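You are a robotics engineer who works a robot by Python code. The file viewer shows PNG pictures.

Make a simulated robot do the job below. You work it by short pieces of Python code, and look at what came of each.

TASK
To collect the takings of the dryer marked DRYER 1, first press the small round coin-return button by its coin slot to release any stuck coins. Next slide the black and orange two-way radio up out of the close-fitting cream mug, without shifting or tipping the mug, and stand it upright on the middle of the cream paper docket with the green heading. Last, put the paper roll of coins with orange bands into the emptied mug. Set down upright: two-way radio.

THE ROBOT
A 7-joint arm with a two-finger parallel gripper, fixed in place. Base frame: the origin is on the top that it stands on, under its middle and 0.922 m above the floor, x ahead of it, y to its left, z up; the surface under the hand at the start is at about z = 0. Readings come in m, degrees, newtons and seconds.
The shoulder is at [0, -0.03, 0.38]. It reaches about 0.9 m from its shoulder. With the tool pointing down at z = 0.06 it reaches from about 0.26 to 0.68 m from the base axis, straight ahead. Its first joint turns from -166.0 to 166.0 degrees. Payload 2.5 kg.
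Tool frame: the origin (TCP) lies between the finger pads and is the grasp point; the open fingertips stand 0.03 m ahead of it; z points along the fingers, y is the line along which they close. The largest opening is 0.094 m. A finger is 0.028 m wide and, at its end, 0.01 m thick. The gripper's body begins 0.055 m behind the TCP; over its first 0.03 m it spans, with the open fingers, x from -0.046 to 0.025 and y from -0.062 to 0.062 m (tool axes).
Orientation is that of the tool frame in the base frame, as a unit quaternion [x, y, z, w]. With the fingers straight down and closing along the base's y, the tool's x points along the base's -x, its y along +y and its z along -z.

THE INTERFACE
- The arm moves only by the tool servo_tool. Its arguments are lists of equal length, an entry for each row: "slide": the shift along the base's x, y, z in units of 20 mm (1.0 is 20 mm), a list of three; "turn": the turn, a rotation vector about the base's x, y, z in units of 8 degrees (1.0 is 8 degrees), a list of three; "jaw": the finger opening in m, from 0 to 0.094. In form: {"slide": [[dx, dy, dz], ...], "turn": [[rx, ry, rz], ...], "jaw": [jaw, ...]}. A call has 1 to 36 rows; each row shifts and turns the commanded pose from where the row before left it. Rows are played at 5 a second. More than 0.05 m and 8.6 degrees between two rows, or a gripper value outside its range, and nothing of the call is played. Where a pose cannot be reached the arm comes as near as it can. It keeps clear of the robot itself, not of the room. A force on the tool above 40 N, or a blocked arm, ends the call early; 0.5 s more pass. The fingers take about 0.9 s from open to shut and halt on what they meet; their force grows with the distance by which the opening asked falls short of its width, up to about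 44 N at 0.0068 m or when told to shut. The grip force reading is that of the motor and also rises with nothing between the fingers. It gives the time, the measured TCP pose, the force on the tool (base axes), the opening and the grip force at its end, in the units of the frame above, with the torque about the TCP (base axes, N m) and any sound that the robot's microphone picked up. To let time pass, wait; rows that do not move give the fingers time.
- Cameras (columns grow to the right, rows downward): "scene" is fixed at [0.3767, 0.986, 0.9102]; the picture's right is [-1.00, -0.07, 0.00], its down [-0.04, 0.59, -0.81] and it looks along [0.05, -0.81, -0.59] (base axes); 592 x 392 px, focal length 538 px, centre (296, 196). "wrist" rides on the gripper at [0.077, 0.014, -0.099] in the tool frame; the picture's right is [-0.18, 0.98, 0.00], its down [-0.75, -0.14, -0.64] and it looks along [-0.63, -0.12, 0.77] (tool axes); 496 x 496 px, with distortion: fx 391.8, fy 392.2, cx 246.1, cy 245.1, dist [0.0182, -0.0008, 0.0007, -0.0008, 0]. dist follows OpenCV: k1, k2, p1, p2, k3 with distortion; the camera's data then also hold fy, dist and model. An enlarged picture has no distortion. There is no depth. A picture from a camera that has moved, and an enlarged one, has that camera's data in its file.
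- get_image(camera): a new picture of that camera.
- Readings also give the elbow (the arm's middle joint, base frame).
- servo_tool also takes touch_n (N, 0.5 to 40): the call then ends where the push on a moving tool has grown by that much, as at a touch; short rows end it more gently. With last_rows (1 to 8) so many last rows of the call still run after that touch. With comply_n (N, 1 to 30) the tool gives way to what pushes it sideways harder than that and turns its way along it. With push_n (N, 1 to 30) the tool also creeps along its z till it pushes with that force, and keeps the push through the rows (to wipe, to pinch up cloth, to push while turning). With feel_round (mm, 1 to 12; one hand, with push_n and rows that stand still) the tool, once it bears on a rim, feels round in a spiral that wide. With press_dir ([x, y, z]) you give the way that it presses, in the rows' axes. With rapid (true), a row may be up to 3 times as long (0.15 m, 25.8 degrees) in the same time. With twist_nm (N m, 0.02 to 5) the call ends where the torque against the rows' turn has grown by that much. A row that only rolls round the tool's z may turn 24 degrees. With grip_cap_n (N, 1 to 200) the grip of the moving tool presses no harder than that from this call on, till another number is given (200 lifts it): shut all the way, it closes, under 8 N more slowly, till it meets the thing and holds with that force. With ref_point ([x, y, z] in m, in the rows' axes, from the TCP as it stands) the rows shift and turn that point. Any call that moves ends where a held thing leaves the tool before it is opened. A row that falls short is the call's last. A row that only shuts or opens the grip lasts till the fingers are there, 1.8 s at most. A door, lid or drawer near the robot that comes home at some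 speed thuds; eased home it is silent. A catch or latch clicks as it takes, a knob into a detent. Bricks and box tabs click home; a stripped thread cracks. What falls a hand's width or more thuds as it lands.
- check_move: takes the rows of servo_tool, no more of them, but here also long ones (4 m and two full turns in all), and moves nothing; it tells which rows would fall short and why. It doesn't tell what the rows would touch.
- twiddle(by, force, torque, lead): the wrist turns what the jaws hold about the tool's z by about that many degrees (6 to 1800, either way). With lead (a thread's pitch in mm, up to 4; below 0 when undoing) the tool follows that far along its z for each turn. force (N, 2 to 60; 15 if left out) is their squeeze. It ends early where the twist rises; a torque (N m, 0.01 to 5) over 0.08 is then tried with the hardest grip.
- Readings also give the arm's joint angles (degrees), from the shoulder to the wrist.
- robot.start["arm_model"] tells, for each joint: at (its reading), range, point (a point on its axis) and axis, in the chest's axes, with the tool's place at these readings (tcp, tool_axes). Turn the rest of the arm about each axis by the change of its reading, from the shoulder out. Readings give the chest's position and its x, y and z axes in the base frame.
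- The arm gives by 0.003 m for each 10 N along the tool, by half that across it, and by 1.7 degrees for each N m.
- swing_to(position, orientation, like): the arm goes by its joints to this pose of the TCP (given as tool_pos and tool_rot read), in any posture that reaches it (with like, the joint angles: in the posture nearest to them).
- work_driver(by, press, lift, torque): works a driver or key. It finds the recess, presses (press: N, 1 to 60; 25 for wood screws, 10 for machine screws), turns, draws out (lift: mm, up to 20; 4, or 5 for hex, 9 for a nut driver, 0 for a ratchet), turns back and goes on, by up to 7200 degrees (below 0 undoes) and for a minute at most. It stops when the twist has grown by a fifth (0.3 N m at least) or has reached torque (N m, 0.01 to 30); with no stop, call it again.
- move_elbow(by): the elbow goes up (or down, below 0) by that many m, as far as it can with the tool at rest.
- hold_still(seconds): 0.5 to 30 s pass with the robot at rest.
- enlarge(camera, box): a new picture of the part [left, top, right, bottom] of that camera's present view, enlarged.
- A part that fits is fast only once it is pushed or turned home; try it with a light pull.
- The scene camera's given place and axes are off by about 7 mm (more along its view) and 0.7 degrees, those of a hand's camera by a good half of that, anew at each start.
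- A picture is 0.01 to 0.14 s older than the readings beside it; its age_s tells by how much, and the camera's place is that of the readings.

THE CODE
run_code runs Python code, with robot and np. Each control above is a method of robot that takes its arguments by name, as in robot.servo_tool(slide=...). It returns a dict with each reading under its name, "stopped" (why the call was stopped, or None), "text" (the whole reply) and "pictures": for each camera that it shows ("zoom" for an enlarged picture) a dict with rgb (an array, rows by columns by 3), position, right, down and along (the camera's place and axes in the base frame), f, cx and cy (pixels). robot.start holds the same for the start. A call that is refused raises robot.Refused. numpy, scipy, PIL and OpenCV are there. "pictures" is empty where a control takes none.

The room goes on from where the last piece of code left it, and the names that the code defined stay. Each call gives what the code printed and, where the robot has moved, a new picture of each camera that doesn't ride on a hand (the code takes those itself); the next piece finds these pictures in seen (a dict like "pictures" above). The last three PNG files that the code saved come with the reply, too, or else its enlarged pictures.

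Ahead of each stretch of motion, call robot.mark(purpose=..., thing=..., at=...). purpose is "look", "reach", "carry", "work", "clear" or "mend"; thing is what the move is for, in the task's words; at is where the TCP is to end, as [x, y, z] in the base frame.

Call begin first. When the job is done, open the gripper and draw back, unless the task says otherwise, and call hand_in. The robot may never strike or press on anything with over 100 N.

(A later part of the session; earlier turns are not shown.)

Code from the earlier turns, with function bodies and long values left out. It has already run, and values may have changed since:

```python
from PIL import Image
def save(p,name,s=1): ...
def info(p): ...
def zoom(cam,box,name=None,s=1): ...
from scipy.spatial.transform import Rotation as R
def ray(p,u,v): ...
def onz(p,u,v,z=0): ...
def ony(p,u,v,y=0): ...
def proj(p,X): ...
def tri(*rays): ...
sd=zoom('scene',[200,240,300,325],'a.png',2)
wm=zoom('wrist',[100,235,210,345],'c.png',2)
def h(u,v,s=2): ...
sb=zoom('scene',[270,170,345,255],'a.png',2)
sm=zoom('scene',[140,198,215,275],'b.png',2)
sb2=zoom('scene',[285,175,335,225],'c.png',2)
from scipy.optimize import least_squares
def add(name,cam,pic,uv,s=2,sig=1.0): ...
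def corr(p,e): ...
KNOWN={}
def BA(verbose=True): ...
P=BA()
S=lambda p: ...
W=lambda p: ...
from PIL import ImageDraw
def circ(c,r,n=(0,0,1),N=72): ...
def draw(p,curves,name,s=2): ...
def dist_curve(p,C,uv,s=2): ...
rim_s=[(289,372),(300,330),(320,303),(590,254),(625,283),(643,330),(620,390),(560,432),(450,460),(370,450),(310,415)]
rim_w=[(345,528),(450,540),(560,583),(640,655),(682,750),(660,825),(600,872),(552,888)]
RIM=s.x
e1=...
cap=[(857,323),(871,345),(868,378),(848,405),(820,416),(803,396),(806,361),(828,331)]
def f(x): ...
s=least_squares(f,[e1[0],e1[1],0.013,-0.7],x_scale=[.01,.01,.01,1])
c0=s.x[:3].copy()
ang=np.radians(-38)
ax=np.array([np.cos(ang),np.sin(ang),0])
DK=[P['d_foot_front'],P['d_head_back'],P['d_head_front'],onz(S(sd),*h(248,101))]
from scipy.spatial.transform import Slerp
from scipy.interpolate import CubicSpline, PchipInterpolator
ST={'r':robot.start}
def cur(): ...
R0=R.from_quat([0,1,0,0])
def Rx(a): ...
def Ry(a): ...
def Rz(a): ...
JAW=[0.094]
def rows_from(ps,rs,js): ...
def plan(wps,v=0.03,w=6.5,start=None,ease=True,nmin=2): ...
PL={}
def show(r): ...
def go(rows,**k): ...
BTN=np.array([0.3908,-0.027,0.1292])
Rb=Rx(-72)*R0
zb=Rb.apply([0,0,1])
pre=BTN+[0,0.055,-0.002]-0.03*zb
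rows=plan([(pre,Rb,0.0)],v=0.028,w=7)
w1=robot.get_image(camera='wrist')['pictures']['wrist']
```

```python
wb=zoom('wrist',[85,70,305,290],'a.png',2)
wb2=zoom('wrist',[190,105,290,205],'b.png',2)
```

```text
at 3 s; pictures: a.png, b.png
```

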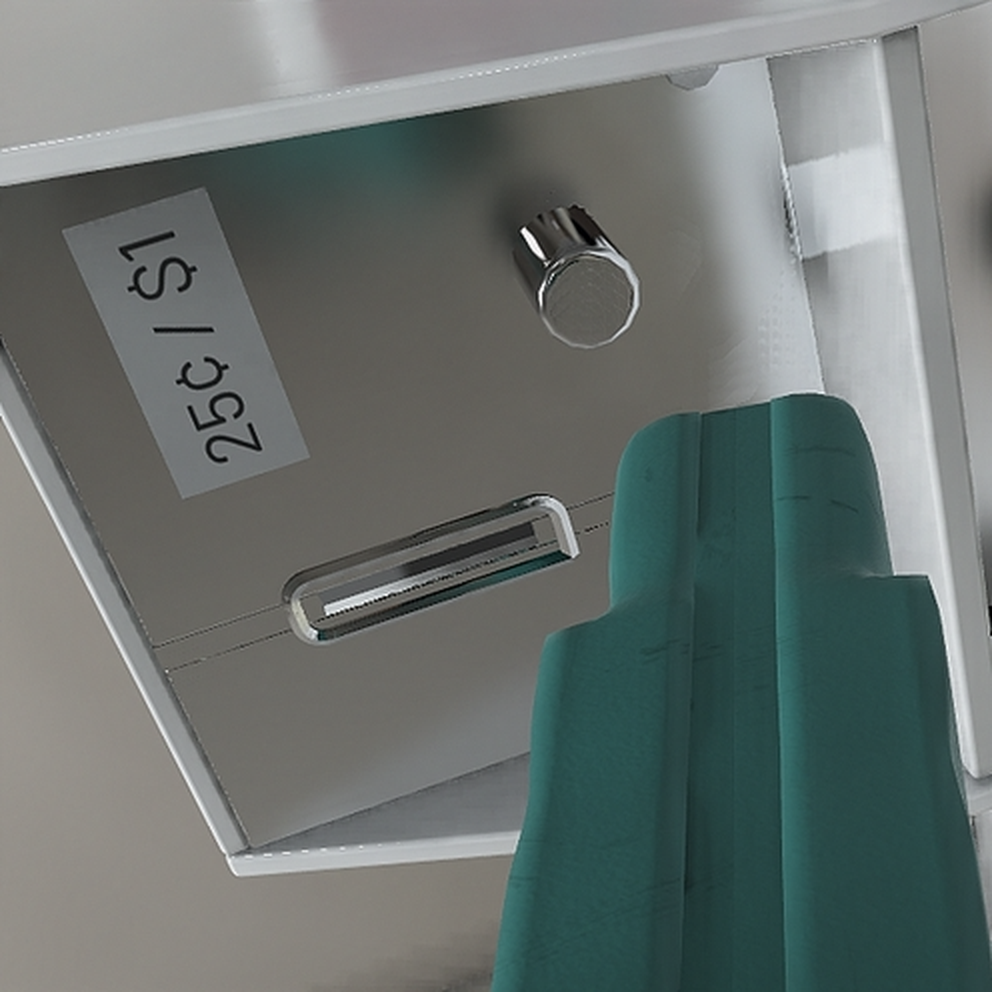

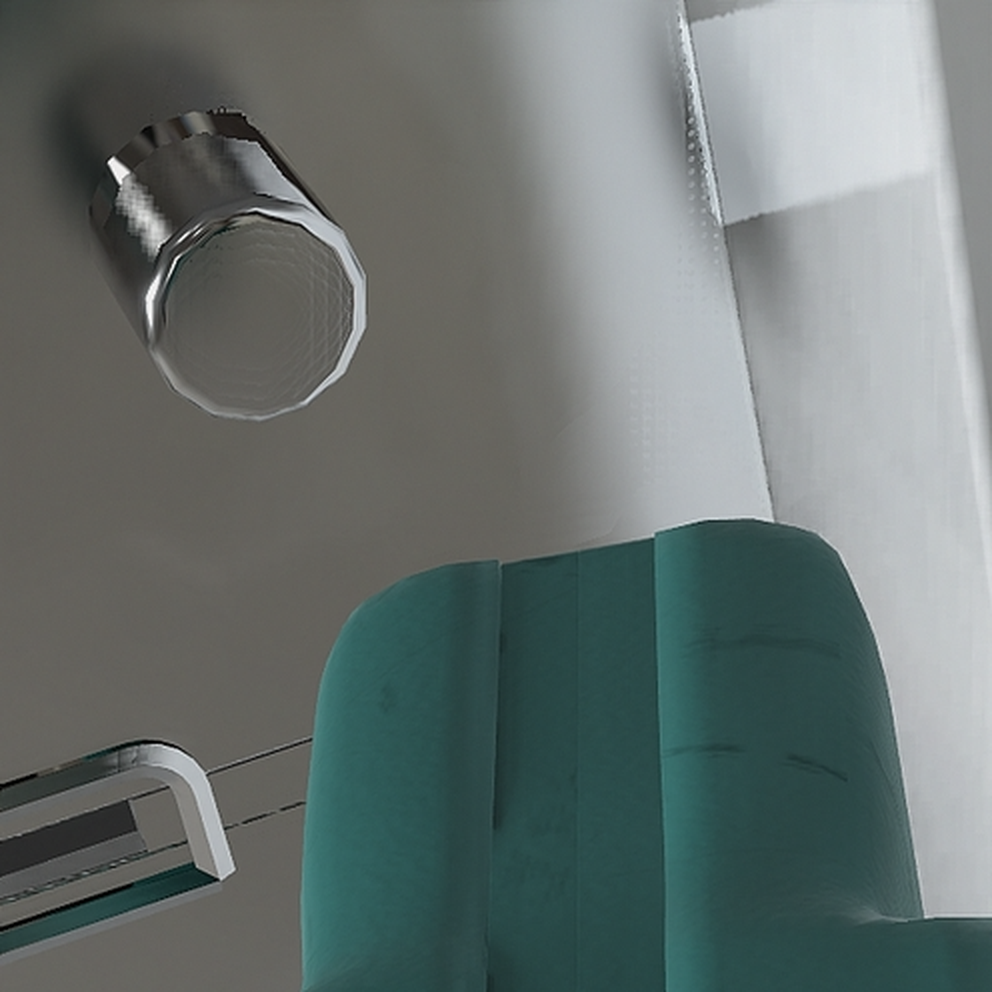

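```python
for n,s_,w_ in [('btn',(677,486),(590,301)),('l_tl',(596,152),(182,499)),('l_tr',(823,162),(62,230)),('l_br',(819,248),(205,186)),('l_bl',(594,238),(310,458))]:
    add(n,'s',sb2,s_);add(n,'w',wb,w_)
add('lock','s',sb,(580,577));add('lock','w',w1,(713,292))
add('g1','w',w1,(893,481));add('g4','w',w1,(888,547))
p,rr=cur()
add('tipc','w',wb2,(578,551),sig=3);KNOWN['tipc']=(p+rr.apply([0.013,0,0.0295]),np.array([.001,.001,.0004]))
P=BA()
for k in('btn','l_tl','l_tr','l_br','l_bl','lock','knob','scr_tl','scr_tr','tipc'):print(k,P[k])
print(KNOWN['tipc'])
```

```text
s [ 0.0057  0.0022 -0.0067] [-0.238   0.143  -0.2956] w [-0.0032 -0.0009 -0.006 ] [ 0.2579 -0.2912 -0.1161] rms 0.5424901453969083
btn [ 0.3901 -0.0304  0.1293]
l_tl [ 0.4042 -0.0439  0.1813]
l_tr [ 0.3701 -0.0439  0.1813]
l_br [ 0.3701 -0.044   0.1653]
l_bl [ 0.4042 -0.0439  0.1654]
lock [ 0.4101 -0.0116  0.061 ]
knob [0.7253 0.0503 0.1336]
scr_tl [0.754  0.0682 0.1094]
scr_tr [0.7218 0.0681 0.1102]
tipc [0.377  0.0289 0.1283]
(array([0.3768, 0.0287, 0.1285]), array([0.001 , 0.001 , 0.0004]))
at 3 s; pictures: none, as the robot has not moved
```

```python
BTN=P['btn']
t0=np.array([BTN[0],BTN[1]+0.0307,BTN[2]+0.0024])
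robot.mark(purpose='reach',thing='coin-return button',at=(t0+[0,0.006,0]).tolist())
go(plan([(t0+[0,0.006,0],Rb,0)],v=0.02))
robot.mark(purpose='work',thing='coin-return button',at=(t0+[0,-0.008,0]).tolist())
r=go(plan([(t0+[0,-0.012,0],Rb,0)],v=0.0016,ease=False),touch_n=10)
wb3=zoom('wrist',[170,90,330,250],'a.png',2)
sb3=zoom('scene',[285,175,345,235],'b.png',2)
```

```text
{'stopped': None, 'clock': 4.4, 'tool_pos': [0.3899, 0.0047, 0.1317], 'tool_rot': [0.001, 0.809, -0.588, 0.0], 'force': [-0.8, 0.8, 1.6], 'moment': [0.0, 0.0, 0.02], 'gripper_width': 0.0, 'grasp_force': 34.3, 'joint angles': [-52.3, 69.6, -27.5, 102.8, -34.7, 62.2, 62.4], 'elbow': [0.2311, 0.2416, 0.4749]}
["joints allow a turn about the tool's z of: [170.0, -260.0]"]
{'stopped': "stopped in row 11: the force on the tool changed by as much as was asked; the commanded pose now lies on the row's line, as far along as the tool got", 'clock': 7.4, 'tool_pos': [0.3903, -0.005, 0.132], 'tool_rot': [0.002, 0.809, -0.587, 0.001], 'force': [-1.0, 2.8, 0.2], 'moment': [0.04, -0.01, 0.0], 'gripper_width': 0.0, 'grasp_force': 34.0, 'joint angles': [-51.7, 69.7, -28.2, 103.7, -35.3, 60.7, 62.6], 'elbow': [0.2319, 0.2356, 0.4774]}
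["joints allow a turn about the tool's z of: [170.0, -260.0]", 'heard: click', "stopped in row 11: the force on the tool changed by as much as was asked; the commanded pose now lies on the row's line, as far along as the tool got"]
at 7 s; pictures: scene, a.png, b.png
```

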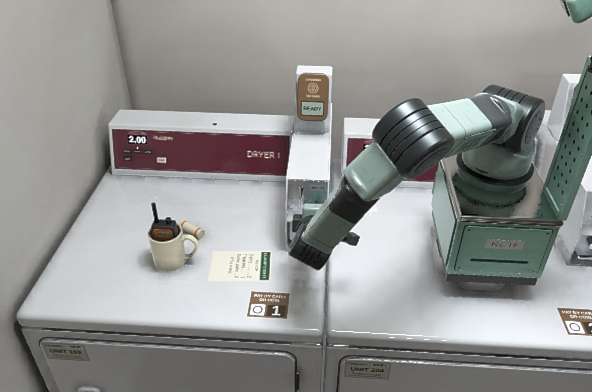

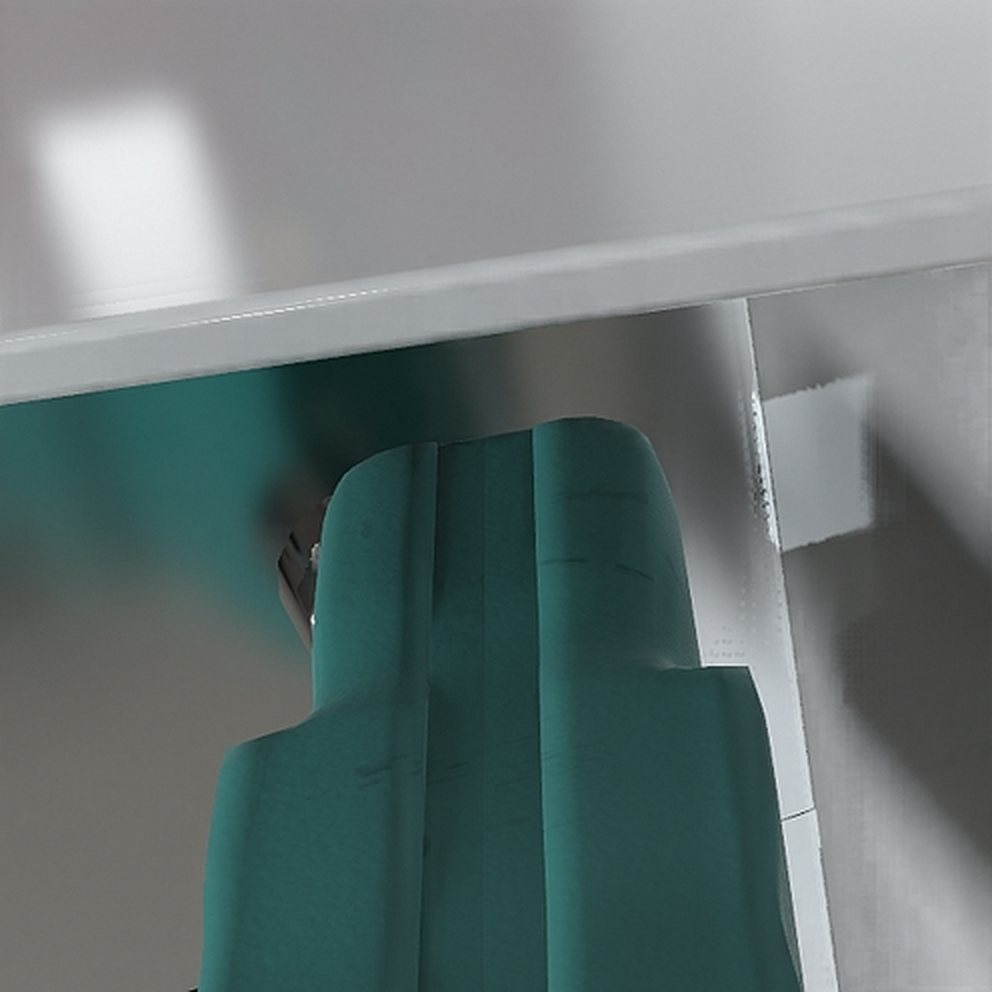

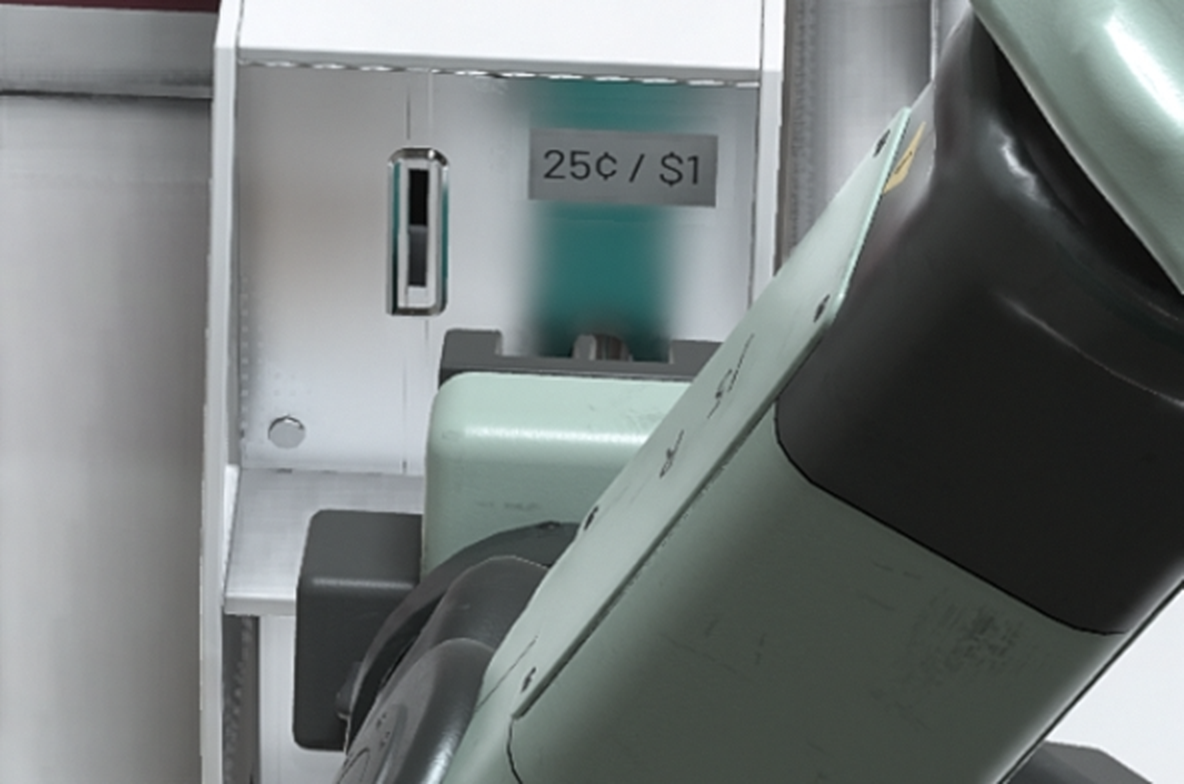

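```python
import itertools
def boxpts(x,y,z,n=(4,3,6)): return np.array(list(itertools.product(np.linspace(*x,n[0]),np.linspace(*y,n[1]),np.linspace(*z,n[2]))))
def handpts(j):
    f=[]
    for s_ in(1,-1):
        f+=[boxpts((-.014,.014),(s_*j/2,s_*(j/2+.0115)),(0.005,.03)),boxpts((-.014,.014),(s_*j/2,s_*(j/2+.017)),(-.055,.005))]
    return np.vstack(f+[boxpts((-.046,.025),(-.062,.062),(-.085,-.055),(5,7,3)),boxpts((-.06,.045),(-.062,.062),(-.26,-.085),(5,7,7)),boxpts((.06,.11),(-.01,.04),(-.135,-.085),(3,3,3))])
def dbox(Q,lo,hi): return np.linalg.norm(np.maximum(0,np.maximum(np.array(lo)-Q,Q-np.array(hi))),axis=1).min()
def dcyl(Q,c,r,z1): return np.hypot(np.maximum(0,np.linalg.norm(Q[:,:2]-c[:2],axis=1)-r),np.maximum(0,Q[:,2]-z1)).min()
def clear(extra={}):
    for p,rr,j in zip(PL['p'],PL['r'],PL['j']):
        Q=p+rr.apply(handpts(j))
        print(p,round(j,3),'box %.3f top %.3f mug %.3f'%(dbox(Q,[.358,-.35,0],[.463,-.006,.198]),Q[:,2].min(),dcyl(Q,RIM,.04,.096)),{k:round(f(Q),3) for k,f in extra.items()})
Rg=Ry(-30)*R0;zg=Rg.apply([0,0,1]);print(zg)
G=np.array([0.730,0.052,0.133])
pre=G-0.075*zg
mid=Slerp([0,1],R.concatenate([Rb,Rg]))
back=np.array([0.392,0.045,0.14])
rows=plan([(back,Rb,0.0),([0.52,0.075,0.195],mid(.55),0.035),(pre,Rg,0.064)],v=0.03,w=7)
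clear({'ant':lambda Q:dcyl(Q,np.array([.753,.052]),.005,.178)})
print(robot.check_move(**rows)['text'])
```

```text
[ 0.5    0.    -0.866]
[ 0.3903 -0.005   0.132 ] 0.0 box 0.000 top 0.090 mug 0.249 {'ant': np.float64(0.298)}
[0.3904 0.0067 0.1333] 0.0 box 0.000 top 0.091 mug 0.251 {'ant': np.float64(0.299)}
[0.3909 0.0293 0.1362] 0.0 box 0.003 top 0.094 mug 0.255 {'ant': np.float64(0.301)}
[0.3928 0.0474 0.1416] 0.001 box 0.021 top 0.101 mug 0.260 {'ant': np.float64(0.304)}
[0.4018 0.0557 0.1501] 0.007 box 0.028 top 0.117 mug 0.260 {'ant': np.float64(0.302)}
[0.4189 0.0626 0.161 ] 0.013 box 0.033 top 0.129 mug 0.253 {'ant': np.float64(0.292)}
[0.4415 0.068  0.1726] 0.018 box 0.037 top 0.136 mug 0.239 {'ant': np.float64(0.278)}
[0.4675 0.0719 0.1833] 0.024 box 0.039 top 0.144 mug 0.215 {'ant': np.float64(0.259)}
[0.4943 0.0742 0.1913] 0.029 box 0.046 top 0.149 mug 0.190 {'ant': np.float64(0.232)}
[0.5198 0.075  0.195 ] 0.035 box 0.063 top 0.152 mug 0.167 {'ant': np.float64(0.206)}
[0.5446 0.0744 0.1959] 0.04 box 0.081 top 0.152 mug 0.146 {'ant': np.float64(0.181)}
[0.5712 0.0726 0.1966] 0.045 box 0.093 top 0.153 mug 0.125 {'ant': np.float64(0.154)}
[0.5994 0.0695 0.1972] 0.049 box 0.089 top 0.155 mug 0.105 {'ant': np.float64(0.126)}
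[0.6291 0.0651 0.1976] 0.054 box 0.083 top 0.158 mug 0.090 {'ant': np.float64(0.096)}
[0.6602 0.0593 0.1979] 0.059 box 0.089 top 0.161 mug 0.078 {'ant': np.float64(0.066)}
[0.6816 0.0546 0.1979] 0.062 box 0.097 top 0.164 mug 0.071 {'ant': np.float64(0.049)}
[0.6925 0.052  0.198 ] 0.064 box 0.101 top 0.165 mug 0.070 {'ant': np.float64(0.041)}
every row is in reach
at 7 s; pictures: scene
```

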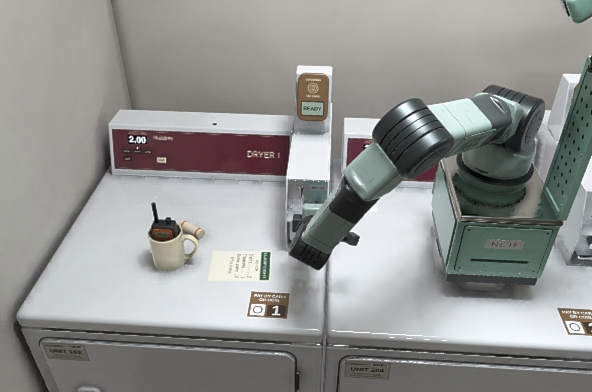

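```python
robot.mark(purpose='clear',thing='coin-return button',at=back.tolist())
go(plan([(back,Rb,0.0)],v=0.03))
wbk=robot.get_image(camera='wrist')['pictures']['wrist'];draw(W(wbk),[circ(BTN,0.0057,(0,1,0))],'c.png',1)
robot.mark(purpose='reach',thing='two-way radio',at=pre.tolist())
go(plan([([0.52,0.072,0.195],mid(.55),0.035),(pre,Rg,0.064)],v=0.03,w=7))
w2=robot.get_image(camera='wrist')['pictures']['wrist']
draw(W(w2),[circ(RIM[:3],RIM[3]),P['knob']],'a.png')
s2=zoom('scene',[130,160,240,275],'b.png',2)
```

```text
{'stopped': None, 'clock': 8.5, 'tool_pos': [0.3935, 0.0453, 0.1382], 'tool_rot': [-0.001, 0.809, -0.587, -0.001], 'force': [-0.3, 0.2, -0.2], 'moment': [-0.02, 0.02, 0.03], 'gripper_width': 0.0, 'grasp_force': 33.9, 'joint angles': [-53.7, 69.1, -25.9, 98.0, -32.4, 68.2, 60.1], 'elbow': [0.2218, 0.2485, 0.4758]}
["joints allow a turn about the tool's z of: [170.0, -260.0]"]
{'stopped': None, 'clock': 11.9, 'tool_pos': [0.6923, 0.0526, 0.1995], 'tool_rot': [0.0, 0.966, -0.004, 0.259], 'force': [0.9, 1.0, 0.0], 'moment': [-0.01, -0.01, 0.02], 'gripper_width': 0.0649, 'grasp_force': 0.0, 'joint angles': [-5.3, 55.5, 4.7, 74.7, -21.5, 21.3, 25.0], 'elbow': [0.3185, 0.0029, 0.558]}
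["joints allow a turn about the tool's z of: [200.0, -220.0]"]
at 12 s; pictures: scene, c.png, a.png, b.png
```

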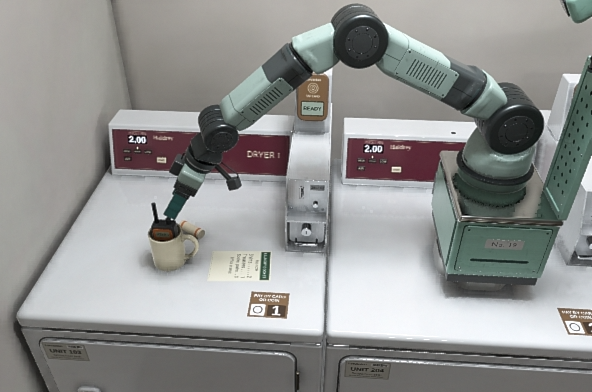

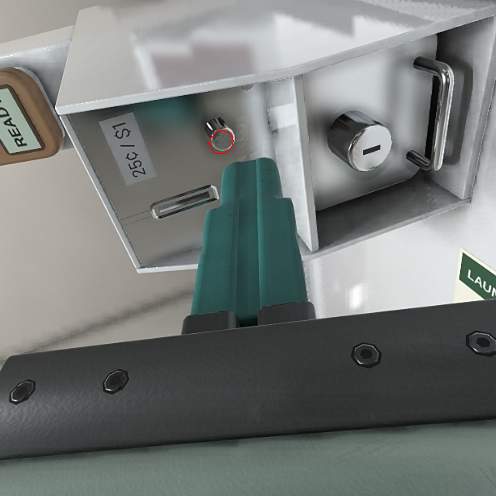

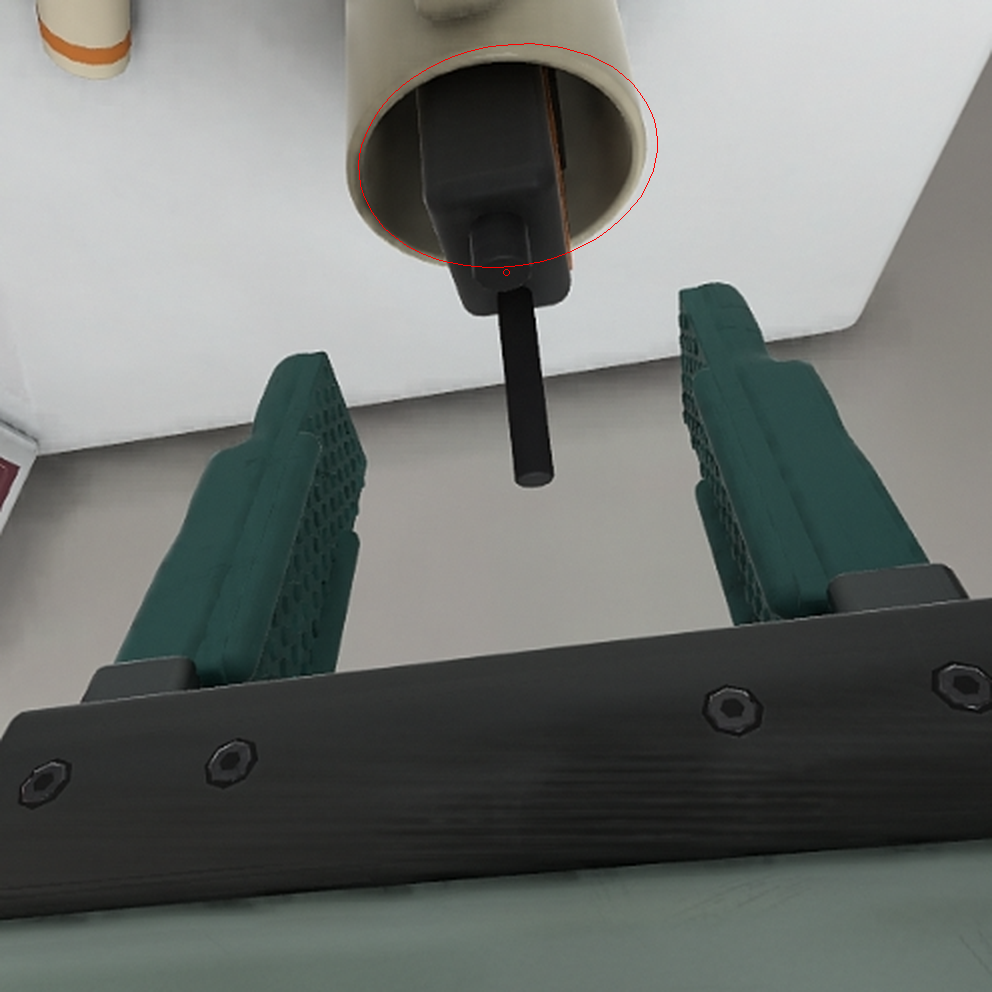

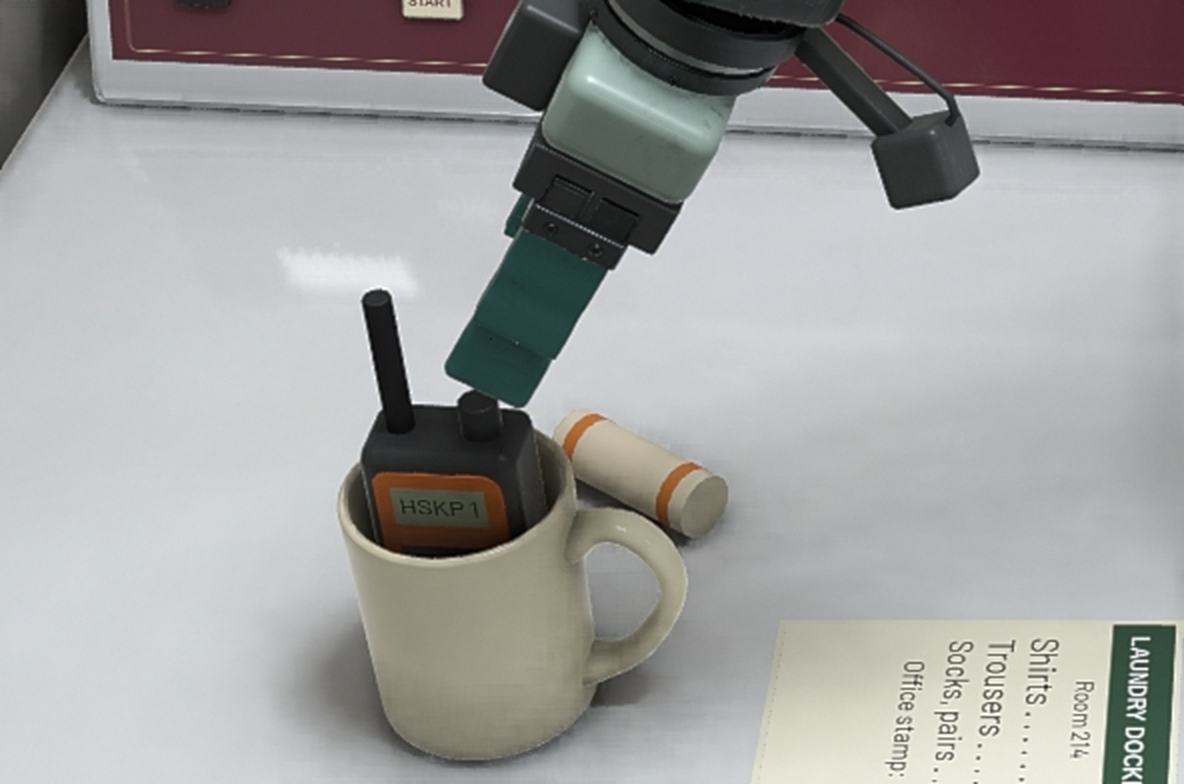

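```python
def gam(p,name,g=0.6,s=2):
    q=dict(p);q['rgb']=(255*(p['rgb']/255.)**g).astype(np.uint8);save(q,name,s);return q
wr=zoom('wrist',[160,5,340,185]);gam(wr,'a.png',.65)
wa=zoom('wrist',[210,150,320,260]);gam(wa,'b.png',.65)
wro=zoom('wrist',[0,0,90,90],'c.png',2)
```

```text
at 12 s; pictures: a.png, b.png, c.png
```

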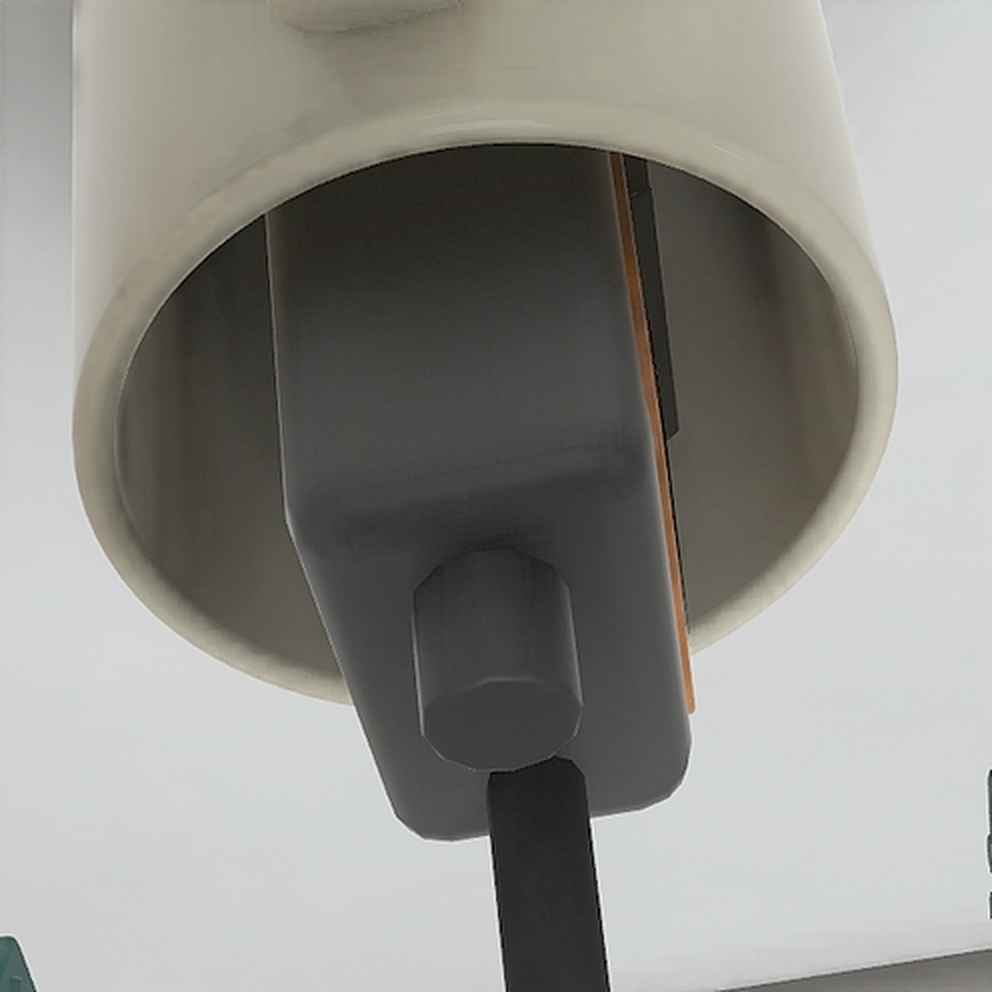

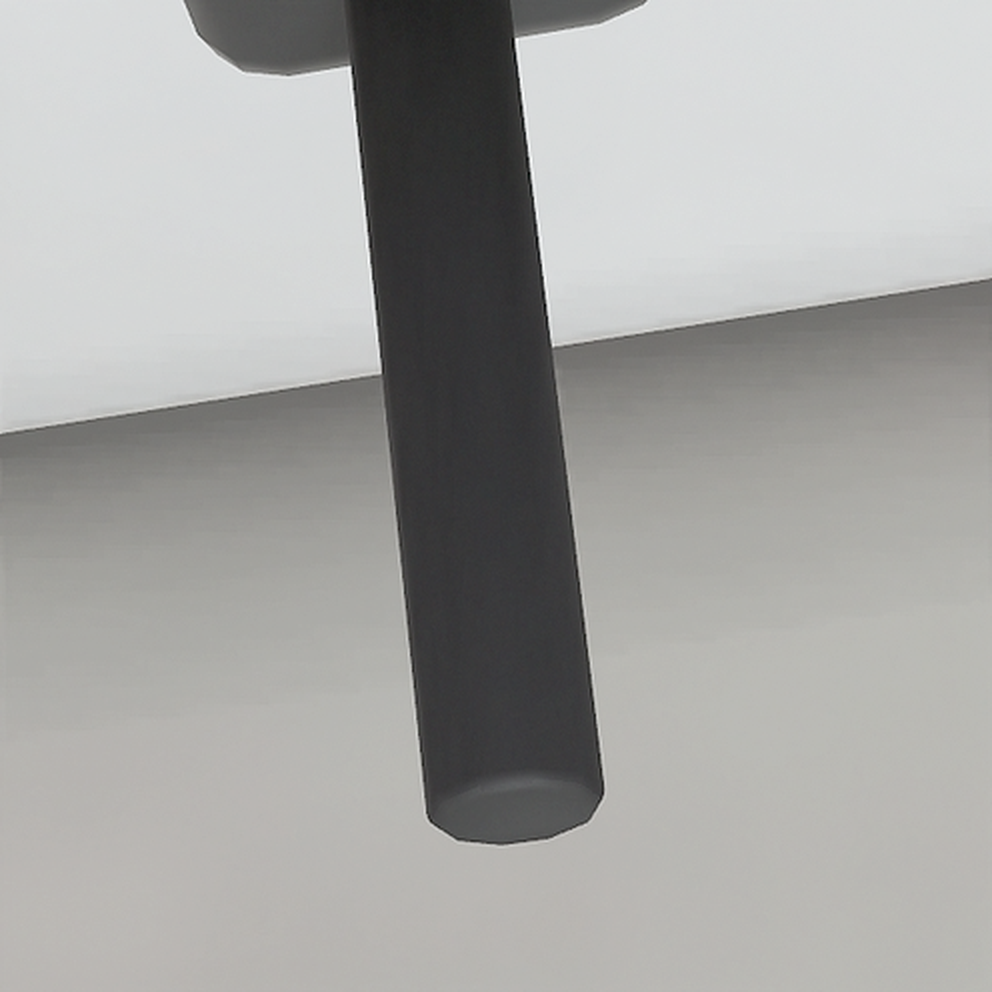

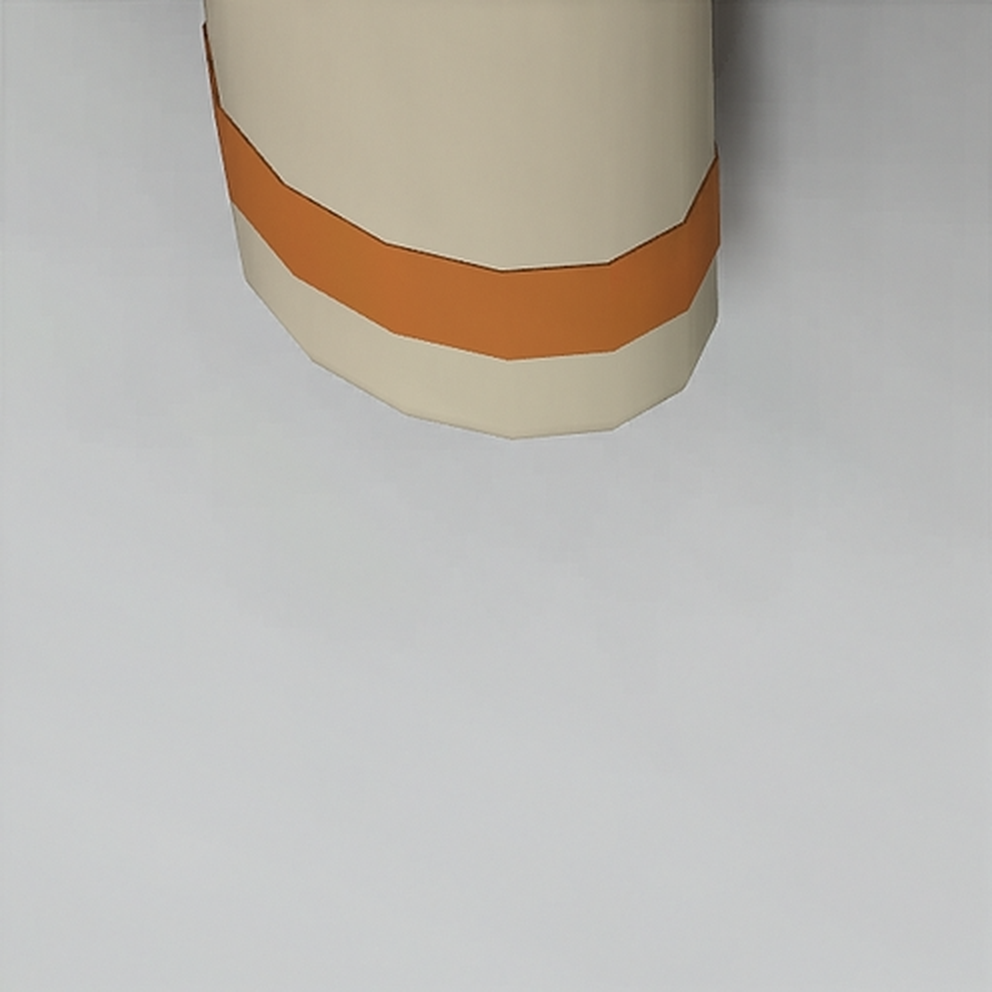

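```python
add('knob','w',wr,(501,725));add('ant','w',wa,(515,810));add('ant','s',sm,(347,57))
p,rr=cur();j=ST['r']['gripper_width']
add('tipL','w',w2,(327,352));KNOWN['tipL']=(p+rr.apply([0.013,-j/2,0.0295]),np.array([.001,.0005,.001]))
add('tipR','w',w2,(680,290));KNOWN['tipR']=(p+rr.apply([0.013,j/2,0.0295]),np.array([.001,.0005,.001]))
add('ftip2','s',s2,(484,392),sig=2);KNOWN['ftip2']=(p+rr.apply([0,j/2+0.009,0.0295]),np.array([.0007,.002,.001]))
P=BA()
for k in('btn','knob','ant','scr_tl','scr_tr','tipL','tipR','d_foot_front','d_head_back'):print(k,P[k],KNOWN.get(k,[''])[0])
rim_w2=[(73,440),(92,520),(150,603),(240,672),(345,705),(700,648),(790,580),(865,480),(897,375)]
rim_in=[(113,430),(150,322),(262,217),(400,155),(510,141),(650,160),(770,220),(845,320),(860,380)]
def f(x):
    C=circ(x[:3],x[3],N=200);C2=circ(x[:3],x[4],N=200)
    return [dist_curve(S(sm),C,u) for u in rim_s]+[dist_curve(W(wm),C,u)*.5 for u in rim_w]+[dist_curve(W(wr),C,u) for u in rim_w2]+[dist_curve(W(wr),C2,u) for u in rim_in]
s=least_squares(f,[0.737,0.052,0.095,0.04,0.035],x_scale=.01);print('rim',s.x,np.round(s.fun,1));RIM=s.x
zt=P['knob'][2]-0.012-0.005
for u in[(286,515),(395,815),(645,415),(690,745),(694,710)]: print(u,onz(W(wr),*h(*u),zt))
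print('far top',onz(W(wr),*h(540,828),zt+.004))
print('knob base',ony(S(sm),*h(504,254),P['knob'][1]))
```

```text
s [ 0.0076  0.0034 -0.0047] [-0.19   -0.0053 -0.1609] w [-0.0016 -0.0009 -0.0045] [ 0.0965 -0.514  -0.1516] rms 0.615866844688665
btn [ 0.3916 -0.0309  0.1286] 
knob [0.7266 0.05   0.1342] 
ant [0.7542 0.0501 0.1768] 
scr_tl [0.7552 0.0678 0.11  ] 
scr_tr [0.723  0.0678 0.1107] 
tipL [0.6944 0.0184 0.1679] [0.6957 0.0199 0.1677]
tipR [0.6954 0.0849 0.1666] [0.6959 0.0848 0.1672]
d_foot_front [0.637  0.1095 0.0007] 
d_head_back [ 0.4967 -0.0056  0.0004] 
rim [0.7392 0.05   0.0946 0.0398 0.0365] [0.5 0.5 0.7 0.6 0.6 0.  1.7 0.5 0.1 1.2 1.1 1.4 1.1 0.9 1.7 1.  3.3 3.4
 2.6 1.1 0.4 1.2 1.8 1.4 1.2 3.3 3.2 1.7 1.  0.8 1.5 1.  1.  0.4 0.4 0.2
 0.6]
(286, 515) [0.7158 0.0345 0.1172]
(395, 815) [0.7626 0.0343 0.1172]
(645, 415) [0.7121 0.0658 0.1172]
(690, 745) [0.7591 0.0659 0.1172]
(694, 710) [0.7533 0.0668 0.1172]
far top [0.7634 0.0494 0.1212]
knob base [0.7267 0.05   0.1226]
at 12 s; pictures: none, as the robot has not moved
```

```python
G=np.array([0.731,0.0506,0.1315])
robot.mark(purpose='reach',thing='two-way radio',at=G.tolist())
go(plan([(G,Rg,0.046)],v=0.016))
wg=zoom('wrist',[120,50,400,330]);gam(wg,'a.png',.7)
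sg=zoom('scene',[140,198,215,275],'b.png',2)
```

```text
{'stopped': None, 'clock': 13.7, 'tool_pos': [0.7318, 0.0484, 0.1301], 'tool_rot': [0.002, 0.967, 0.0, 0.256], 'force': [-0.2, -0.1, -1.3], 'moment': [-0.01, -0.04, 0.0], 'gripper_width': 0.047, 'grasp_force': 0.0, 'joint angles': [-4.1, 69.1, 6.4, 58.7, -21.0, 23.8, 22.0], 'elbow': [0.3534, 0.0021, 0.4754]}
["joints allow a turn about the tool's z of: [200.0, -220.0]"]
at 14 s; pictures: scene, a.png, b.png
```

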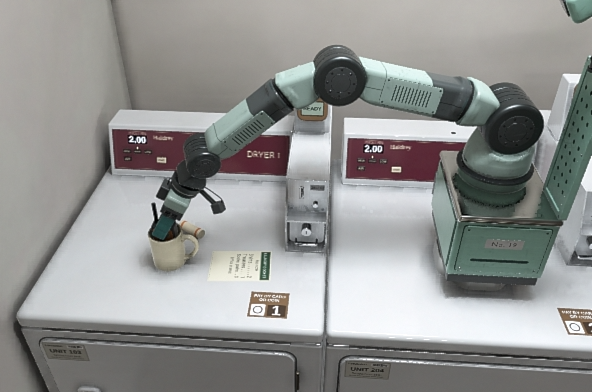

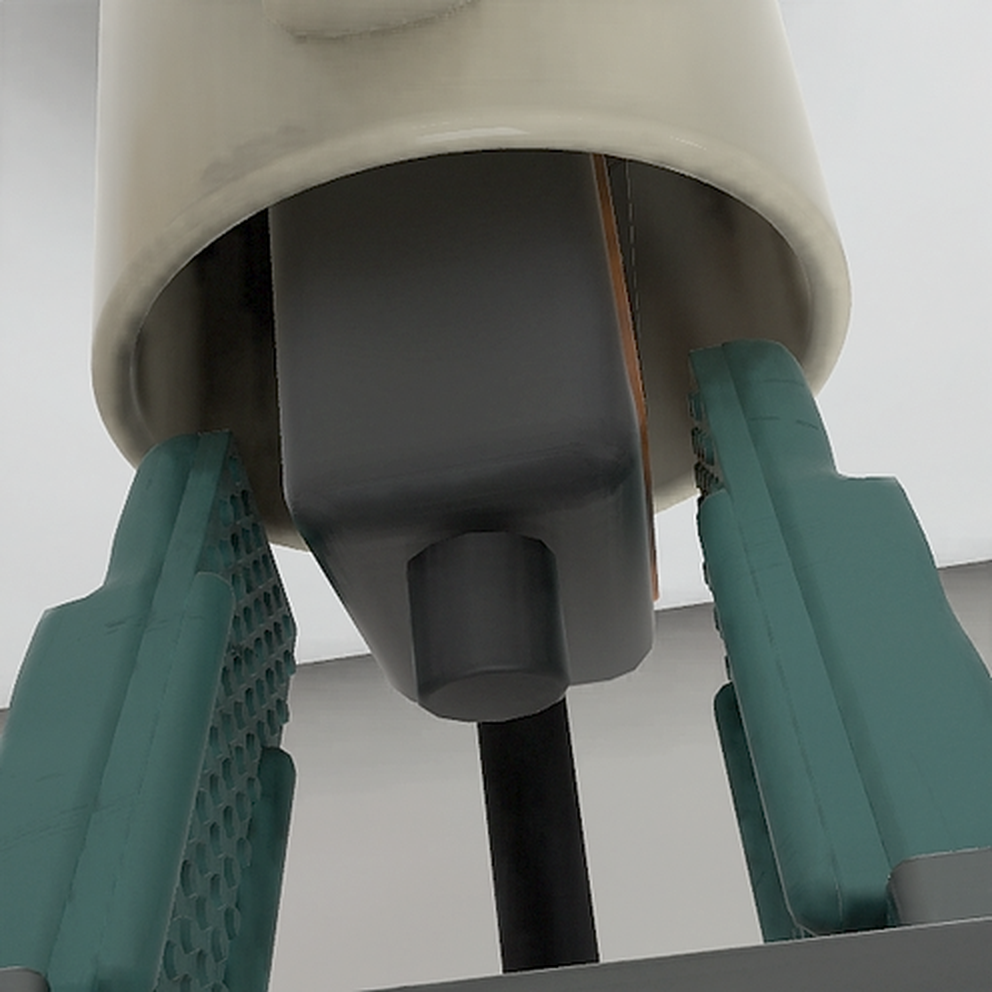

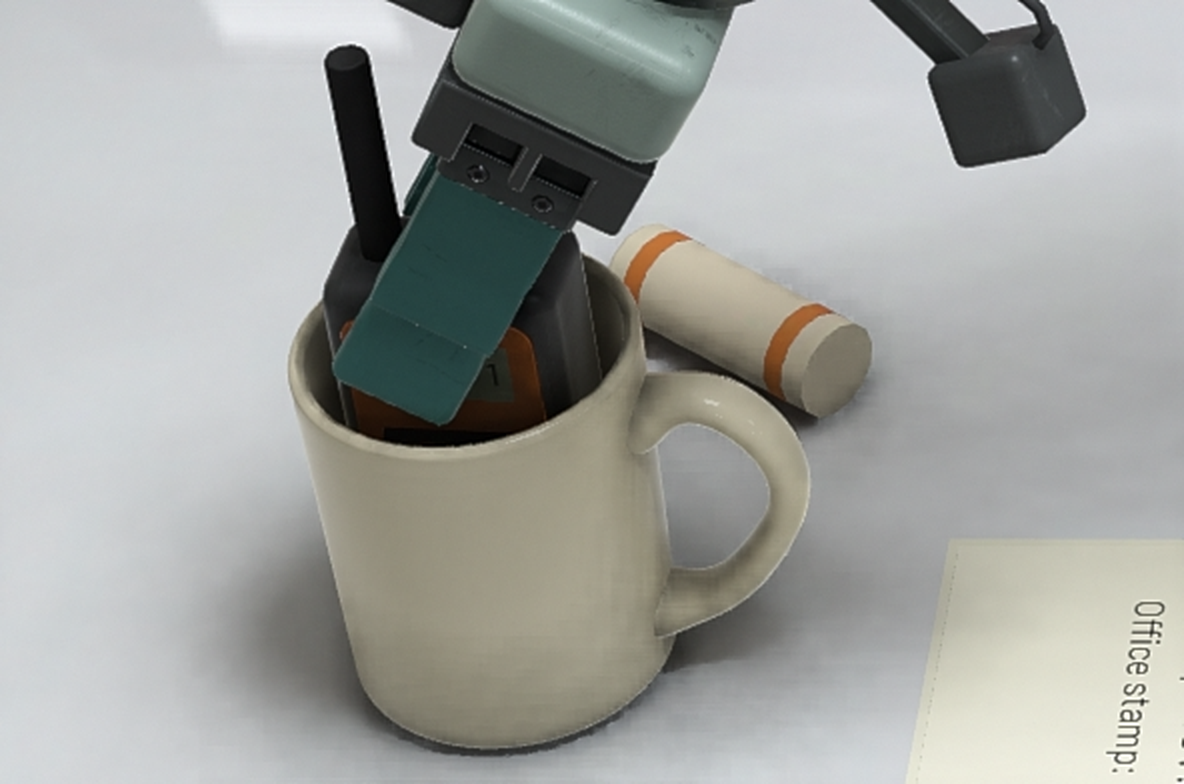

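```python
add('knob','w',wg,(493,696),sig=2)
p,rr=cur();j=ST['r']['gripper_width']
add('tipL2','w',wg,(231,430));KNOWN['tipL2']=(p+rr.apply([0.013,-j/2,0.0295]),np.array([.001,.0005,.001]))
add('tipR2','w',wg,(690,351));KNOWN['tipR2']=(p+rr.apply([0.013,j/2,0.0295]),np.array([.001,.0005,.001]))
P=BA()
for k in('knob','ant','tipL2','tipR2'):print(k,P[k],KNOWN.get(k,[''])[0],rr.inv().apply(P[k]-p))
for u in[(286,500),(385,680),(637,425),(655,640)]: X=onz(W(wg),*h(*u),0.117);print(u,X,rr.inv().apply(X-p))
o,d=ray(W(wg),*h(493,696));X=o+d*(P['knob'][0]-o[0])/d[0];print(X,rr.inv().apply(X-p))
```

```text
s [ 0.0081  0.0053 -0.0006] [-0.0827 -0.0575 -0.1519] w [-0.0005 -0.0011 -0.0028] [ 0.0608 -0.7946 -0.3434] rms 0.6246934769865385
knob [0.7259 0.05   0.1352]  [ 0.0027  0.0016 -0.0073]
ant [0.7537 0.0502 0.1769]  [-0.0422  0.002  -0.0298]
tipL2 [0.7345 0.0243 0.0982] [0.735  0.0249 0.098 ] [ 0.0134 -0.0241  0.029 ]
tipR2 [0.7349 0.0724 0.0979] [0.7352 0.0719 0.0981] [0.0133 0.024  0.0295]
(286, 500) [0.7181 0.0342 0.117 ] [ 0.0183 -0.0143  0.0046]
(385, 680) [0.7639 0.0331 0.117 ] [-0.0215 -0.0152  0.0273]
(637, 425) [0.7152 0.0655 0.117 ] [0.021  0.017  0.0031]
(655, 640) [0.7635 0.0653 0.117 ] [-0.021   0.017   0.0271]
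[0.7259 0.0499 0.1352] [ 0.0026  0.0015 -0.0074]
at 14 s; pictures: none, as the robot has not moved
```

```python
def rel(slides,jaws,turns=None):
    n=len(slides)
    return dict(slide=(np.array(slides)/0.02).tolist(),turn=turns or [[0,0,0]]*n,jaw=list(jaws) if hasattr(jaws,'__len__') else [jaws]*n)
robot.mark(purpose='reach',thing='two-way radio',at=[0.7318,0.05,0.1301])
go(rel([[0,0.0015,0],[0,0,0],[0,0,0],[0,0,0]],[0.042,0.036,0.0,0.0]),grip_cap_n=32)
wg2=zoom('wrist',[120,50,400,330]);gam(wg2,'a.png',.7)
sg2=zoom('scene',[140,198,215,275],'b.png',2)
```

```text
{'stopped': None, 'clock': 15.1, 'tool_pos': [0.7301, 0.049, 0.1295], 'tool_rot': [0.0, 0.966, 0.001, 0.257], 'force': [-0.5, 0.7, 0.1], 'moment': [0.0, 0.03, -0.01], 'gripper_width': 0.0352, 'grasp_force': 25.8, 'joint angles': [-4.3, 69.0, 6.3, 58.8, -21.0, 23.7, 22.2], 'elbow': [0.3541, -0.0006, 0.4798]}
['mean force: [-0.15, 0.0, 0.25]', "joints allow a turn about the tool's z of: [200.0, -220.0]"]
at 15 s; pictures: scene, a.png, b.png
```

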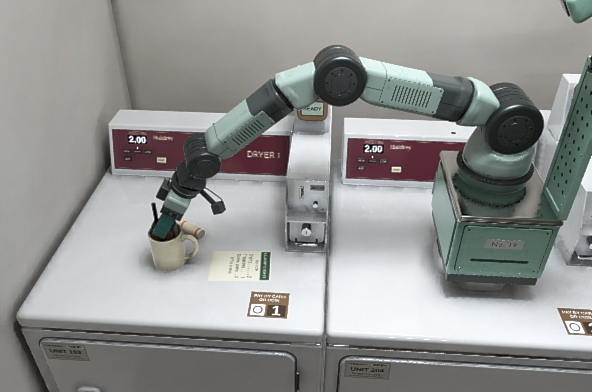

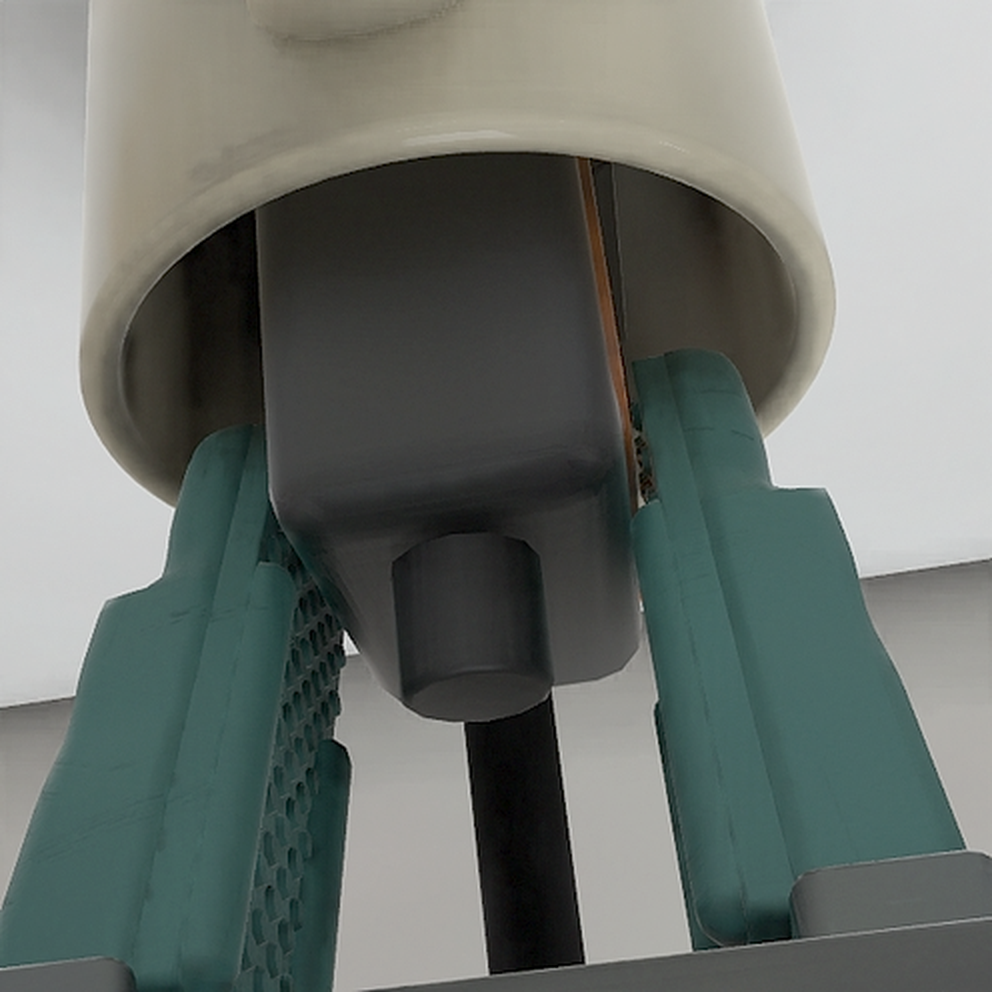

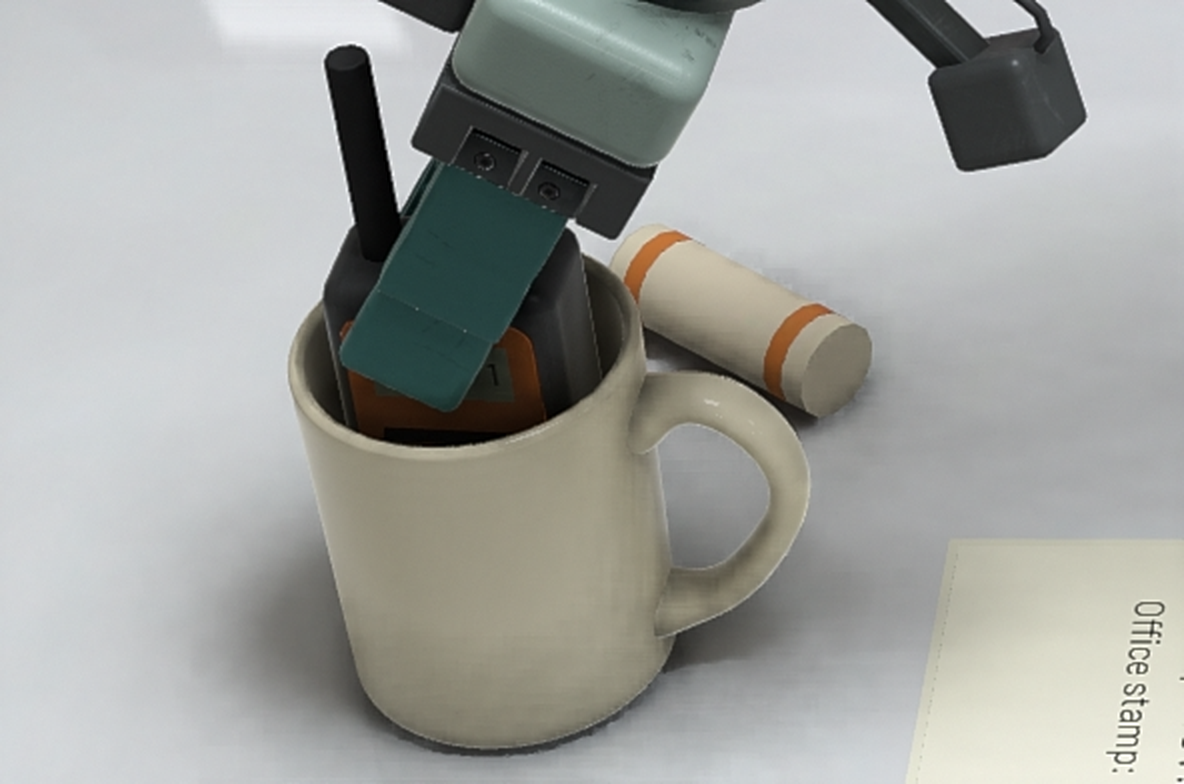

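```python
Gp,Gr=cur()
dz=[0.001,0.002,0.004]+[0.006]*17+[0.004,0.002];print(sum(dz))
rows=rel([[0,0,d] for d in dz],0.0)
print(robot.check_move(**rows)['text'])
robot.mark(purpose='carry',thing='two-way radio',at=(Gp+[0,0,sum(dz)]).tolist())
go(rows,touch_n=8)
w3=robot.get_image(camera='wrist')['pictures']['wrist'];gam(w3,'a.png',.7)
s3=zoom('scene',[115,145,235,275],'b.png',2)
```

```text
0.115
every row is in reach
{'stopped': None, 'clock': 20.6, 'tool_pos': [0.7323, 0.0508, 0.2468], 'tool_rot': [0.0, 0.966, 0.001, 0.257], 'force': [-0.2, -0.6, -2.6], 'moment': [0.0, 0.0, -0.01], 'gripper_width': 0.0352, 'grasp_force': 26.1, 'joint angles': [-3.1, 58.5, 8.9, 59.4, -18.9, 33.9, 19.0], 'elbow': [0.331, -0.0059, 0.5421]}
["joints allow a turn about the tool's z of: [190.0, -210.0]"]
at 21 s; pictures: scene, a.png, b.png
```

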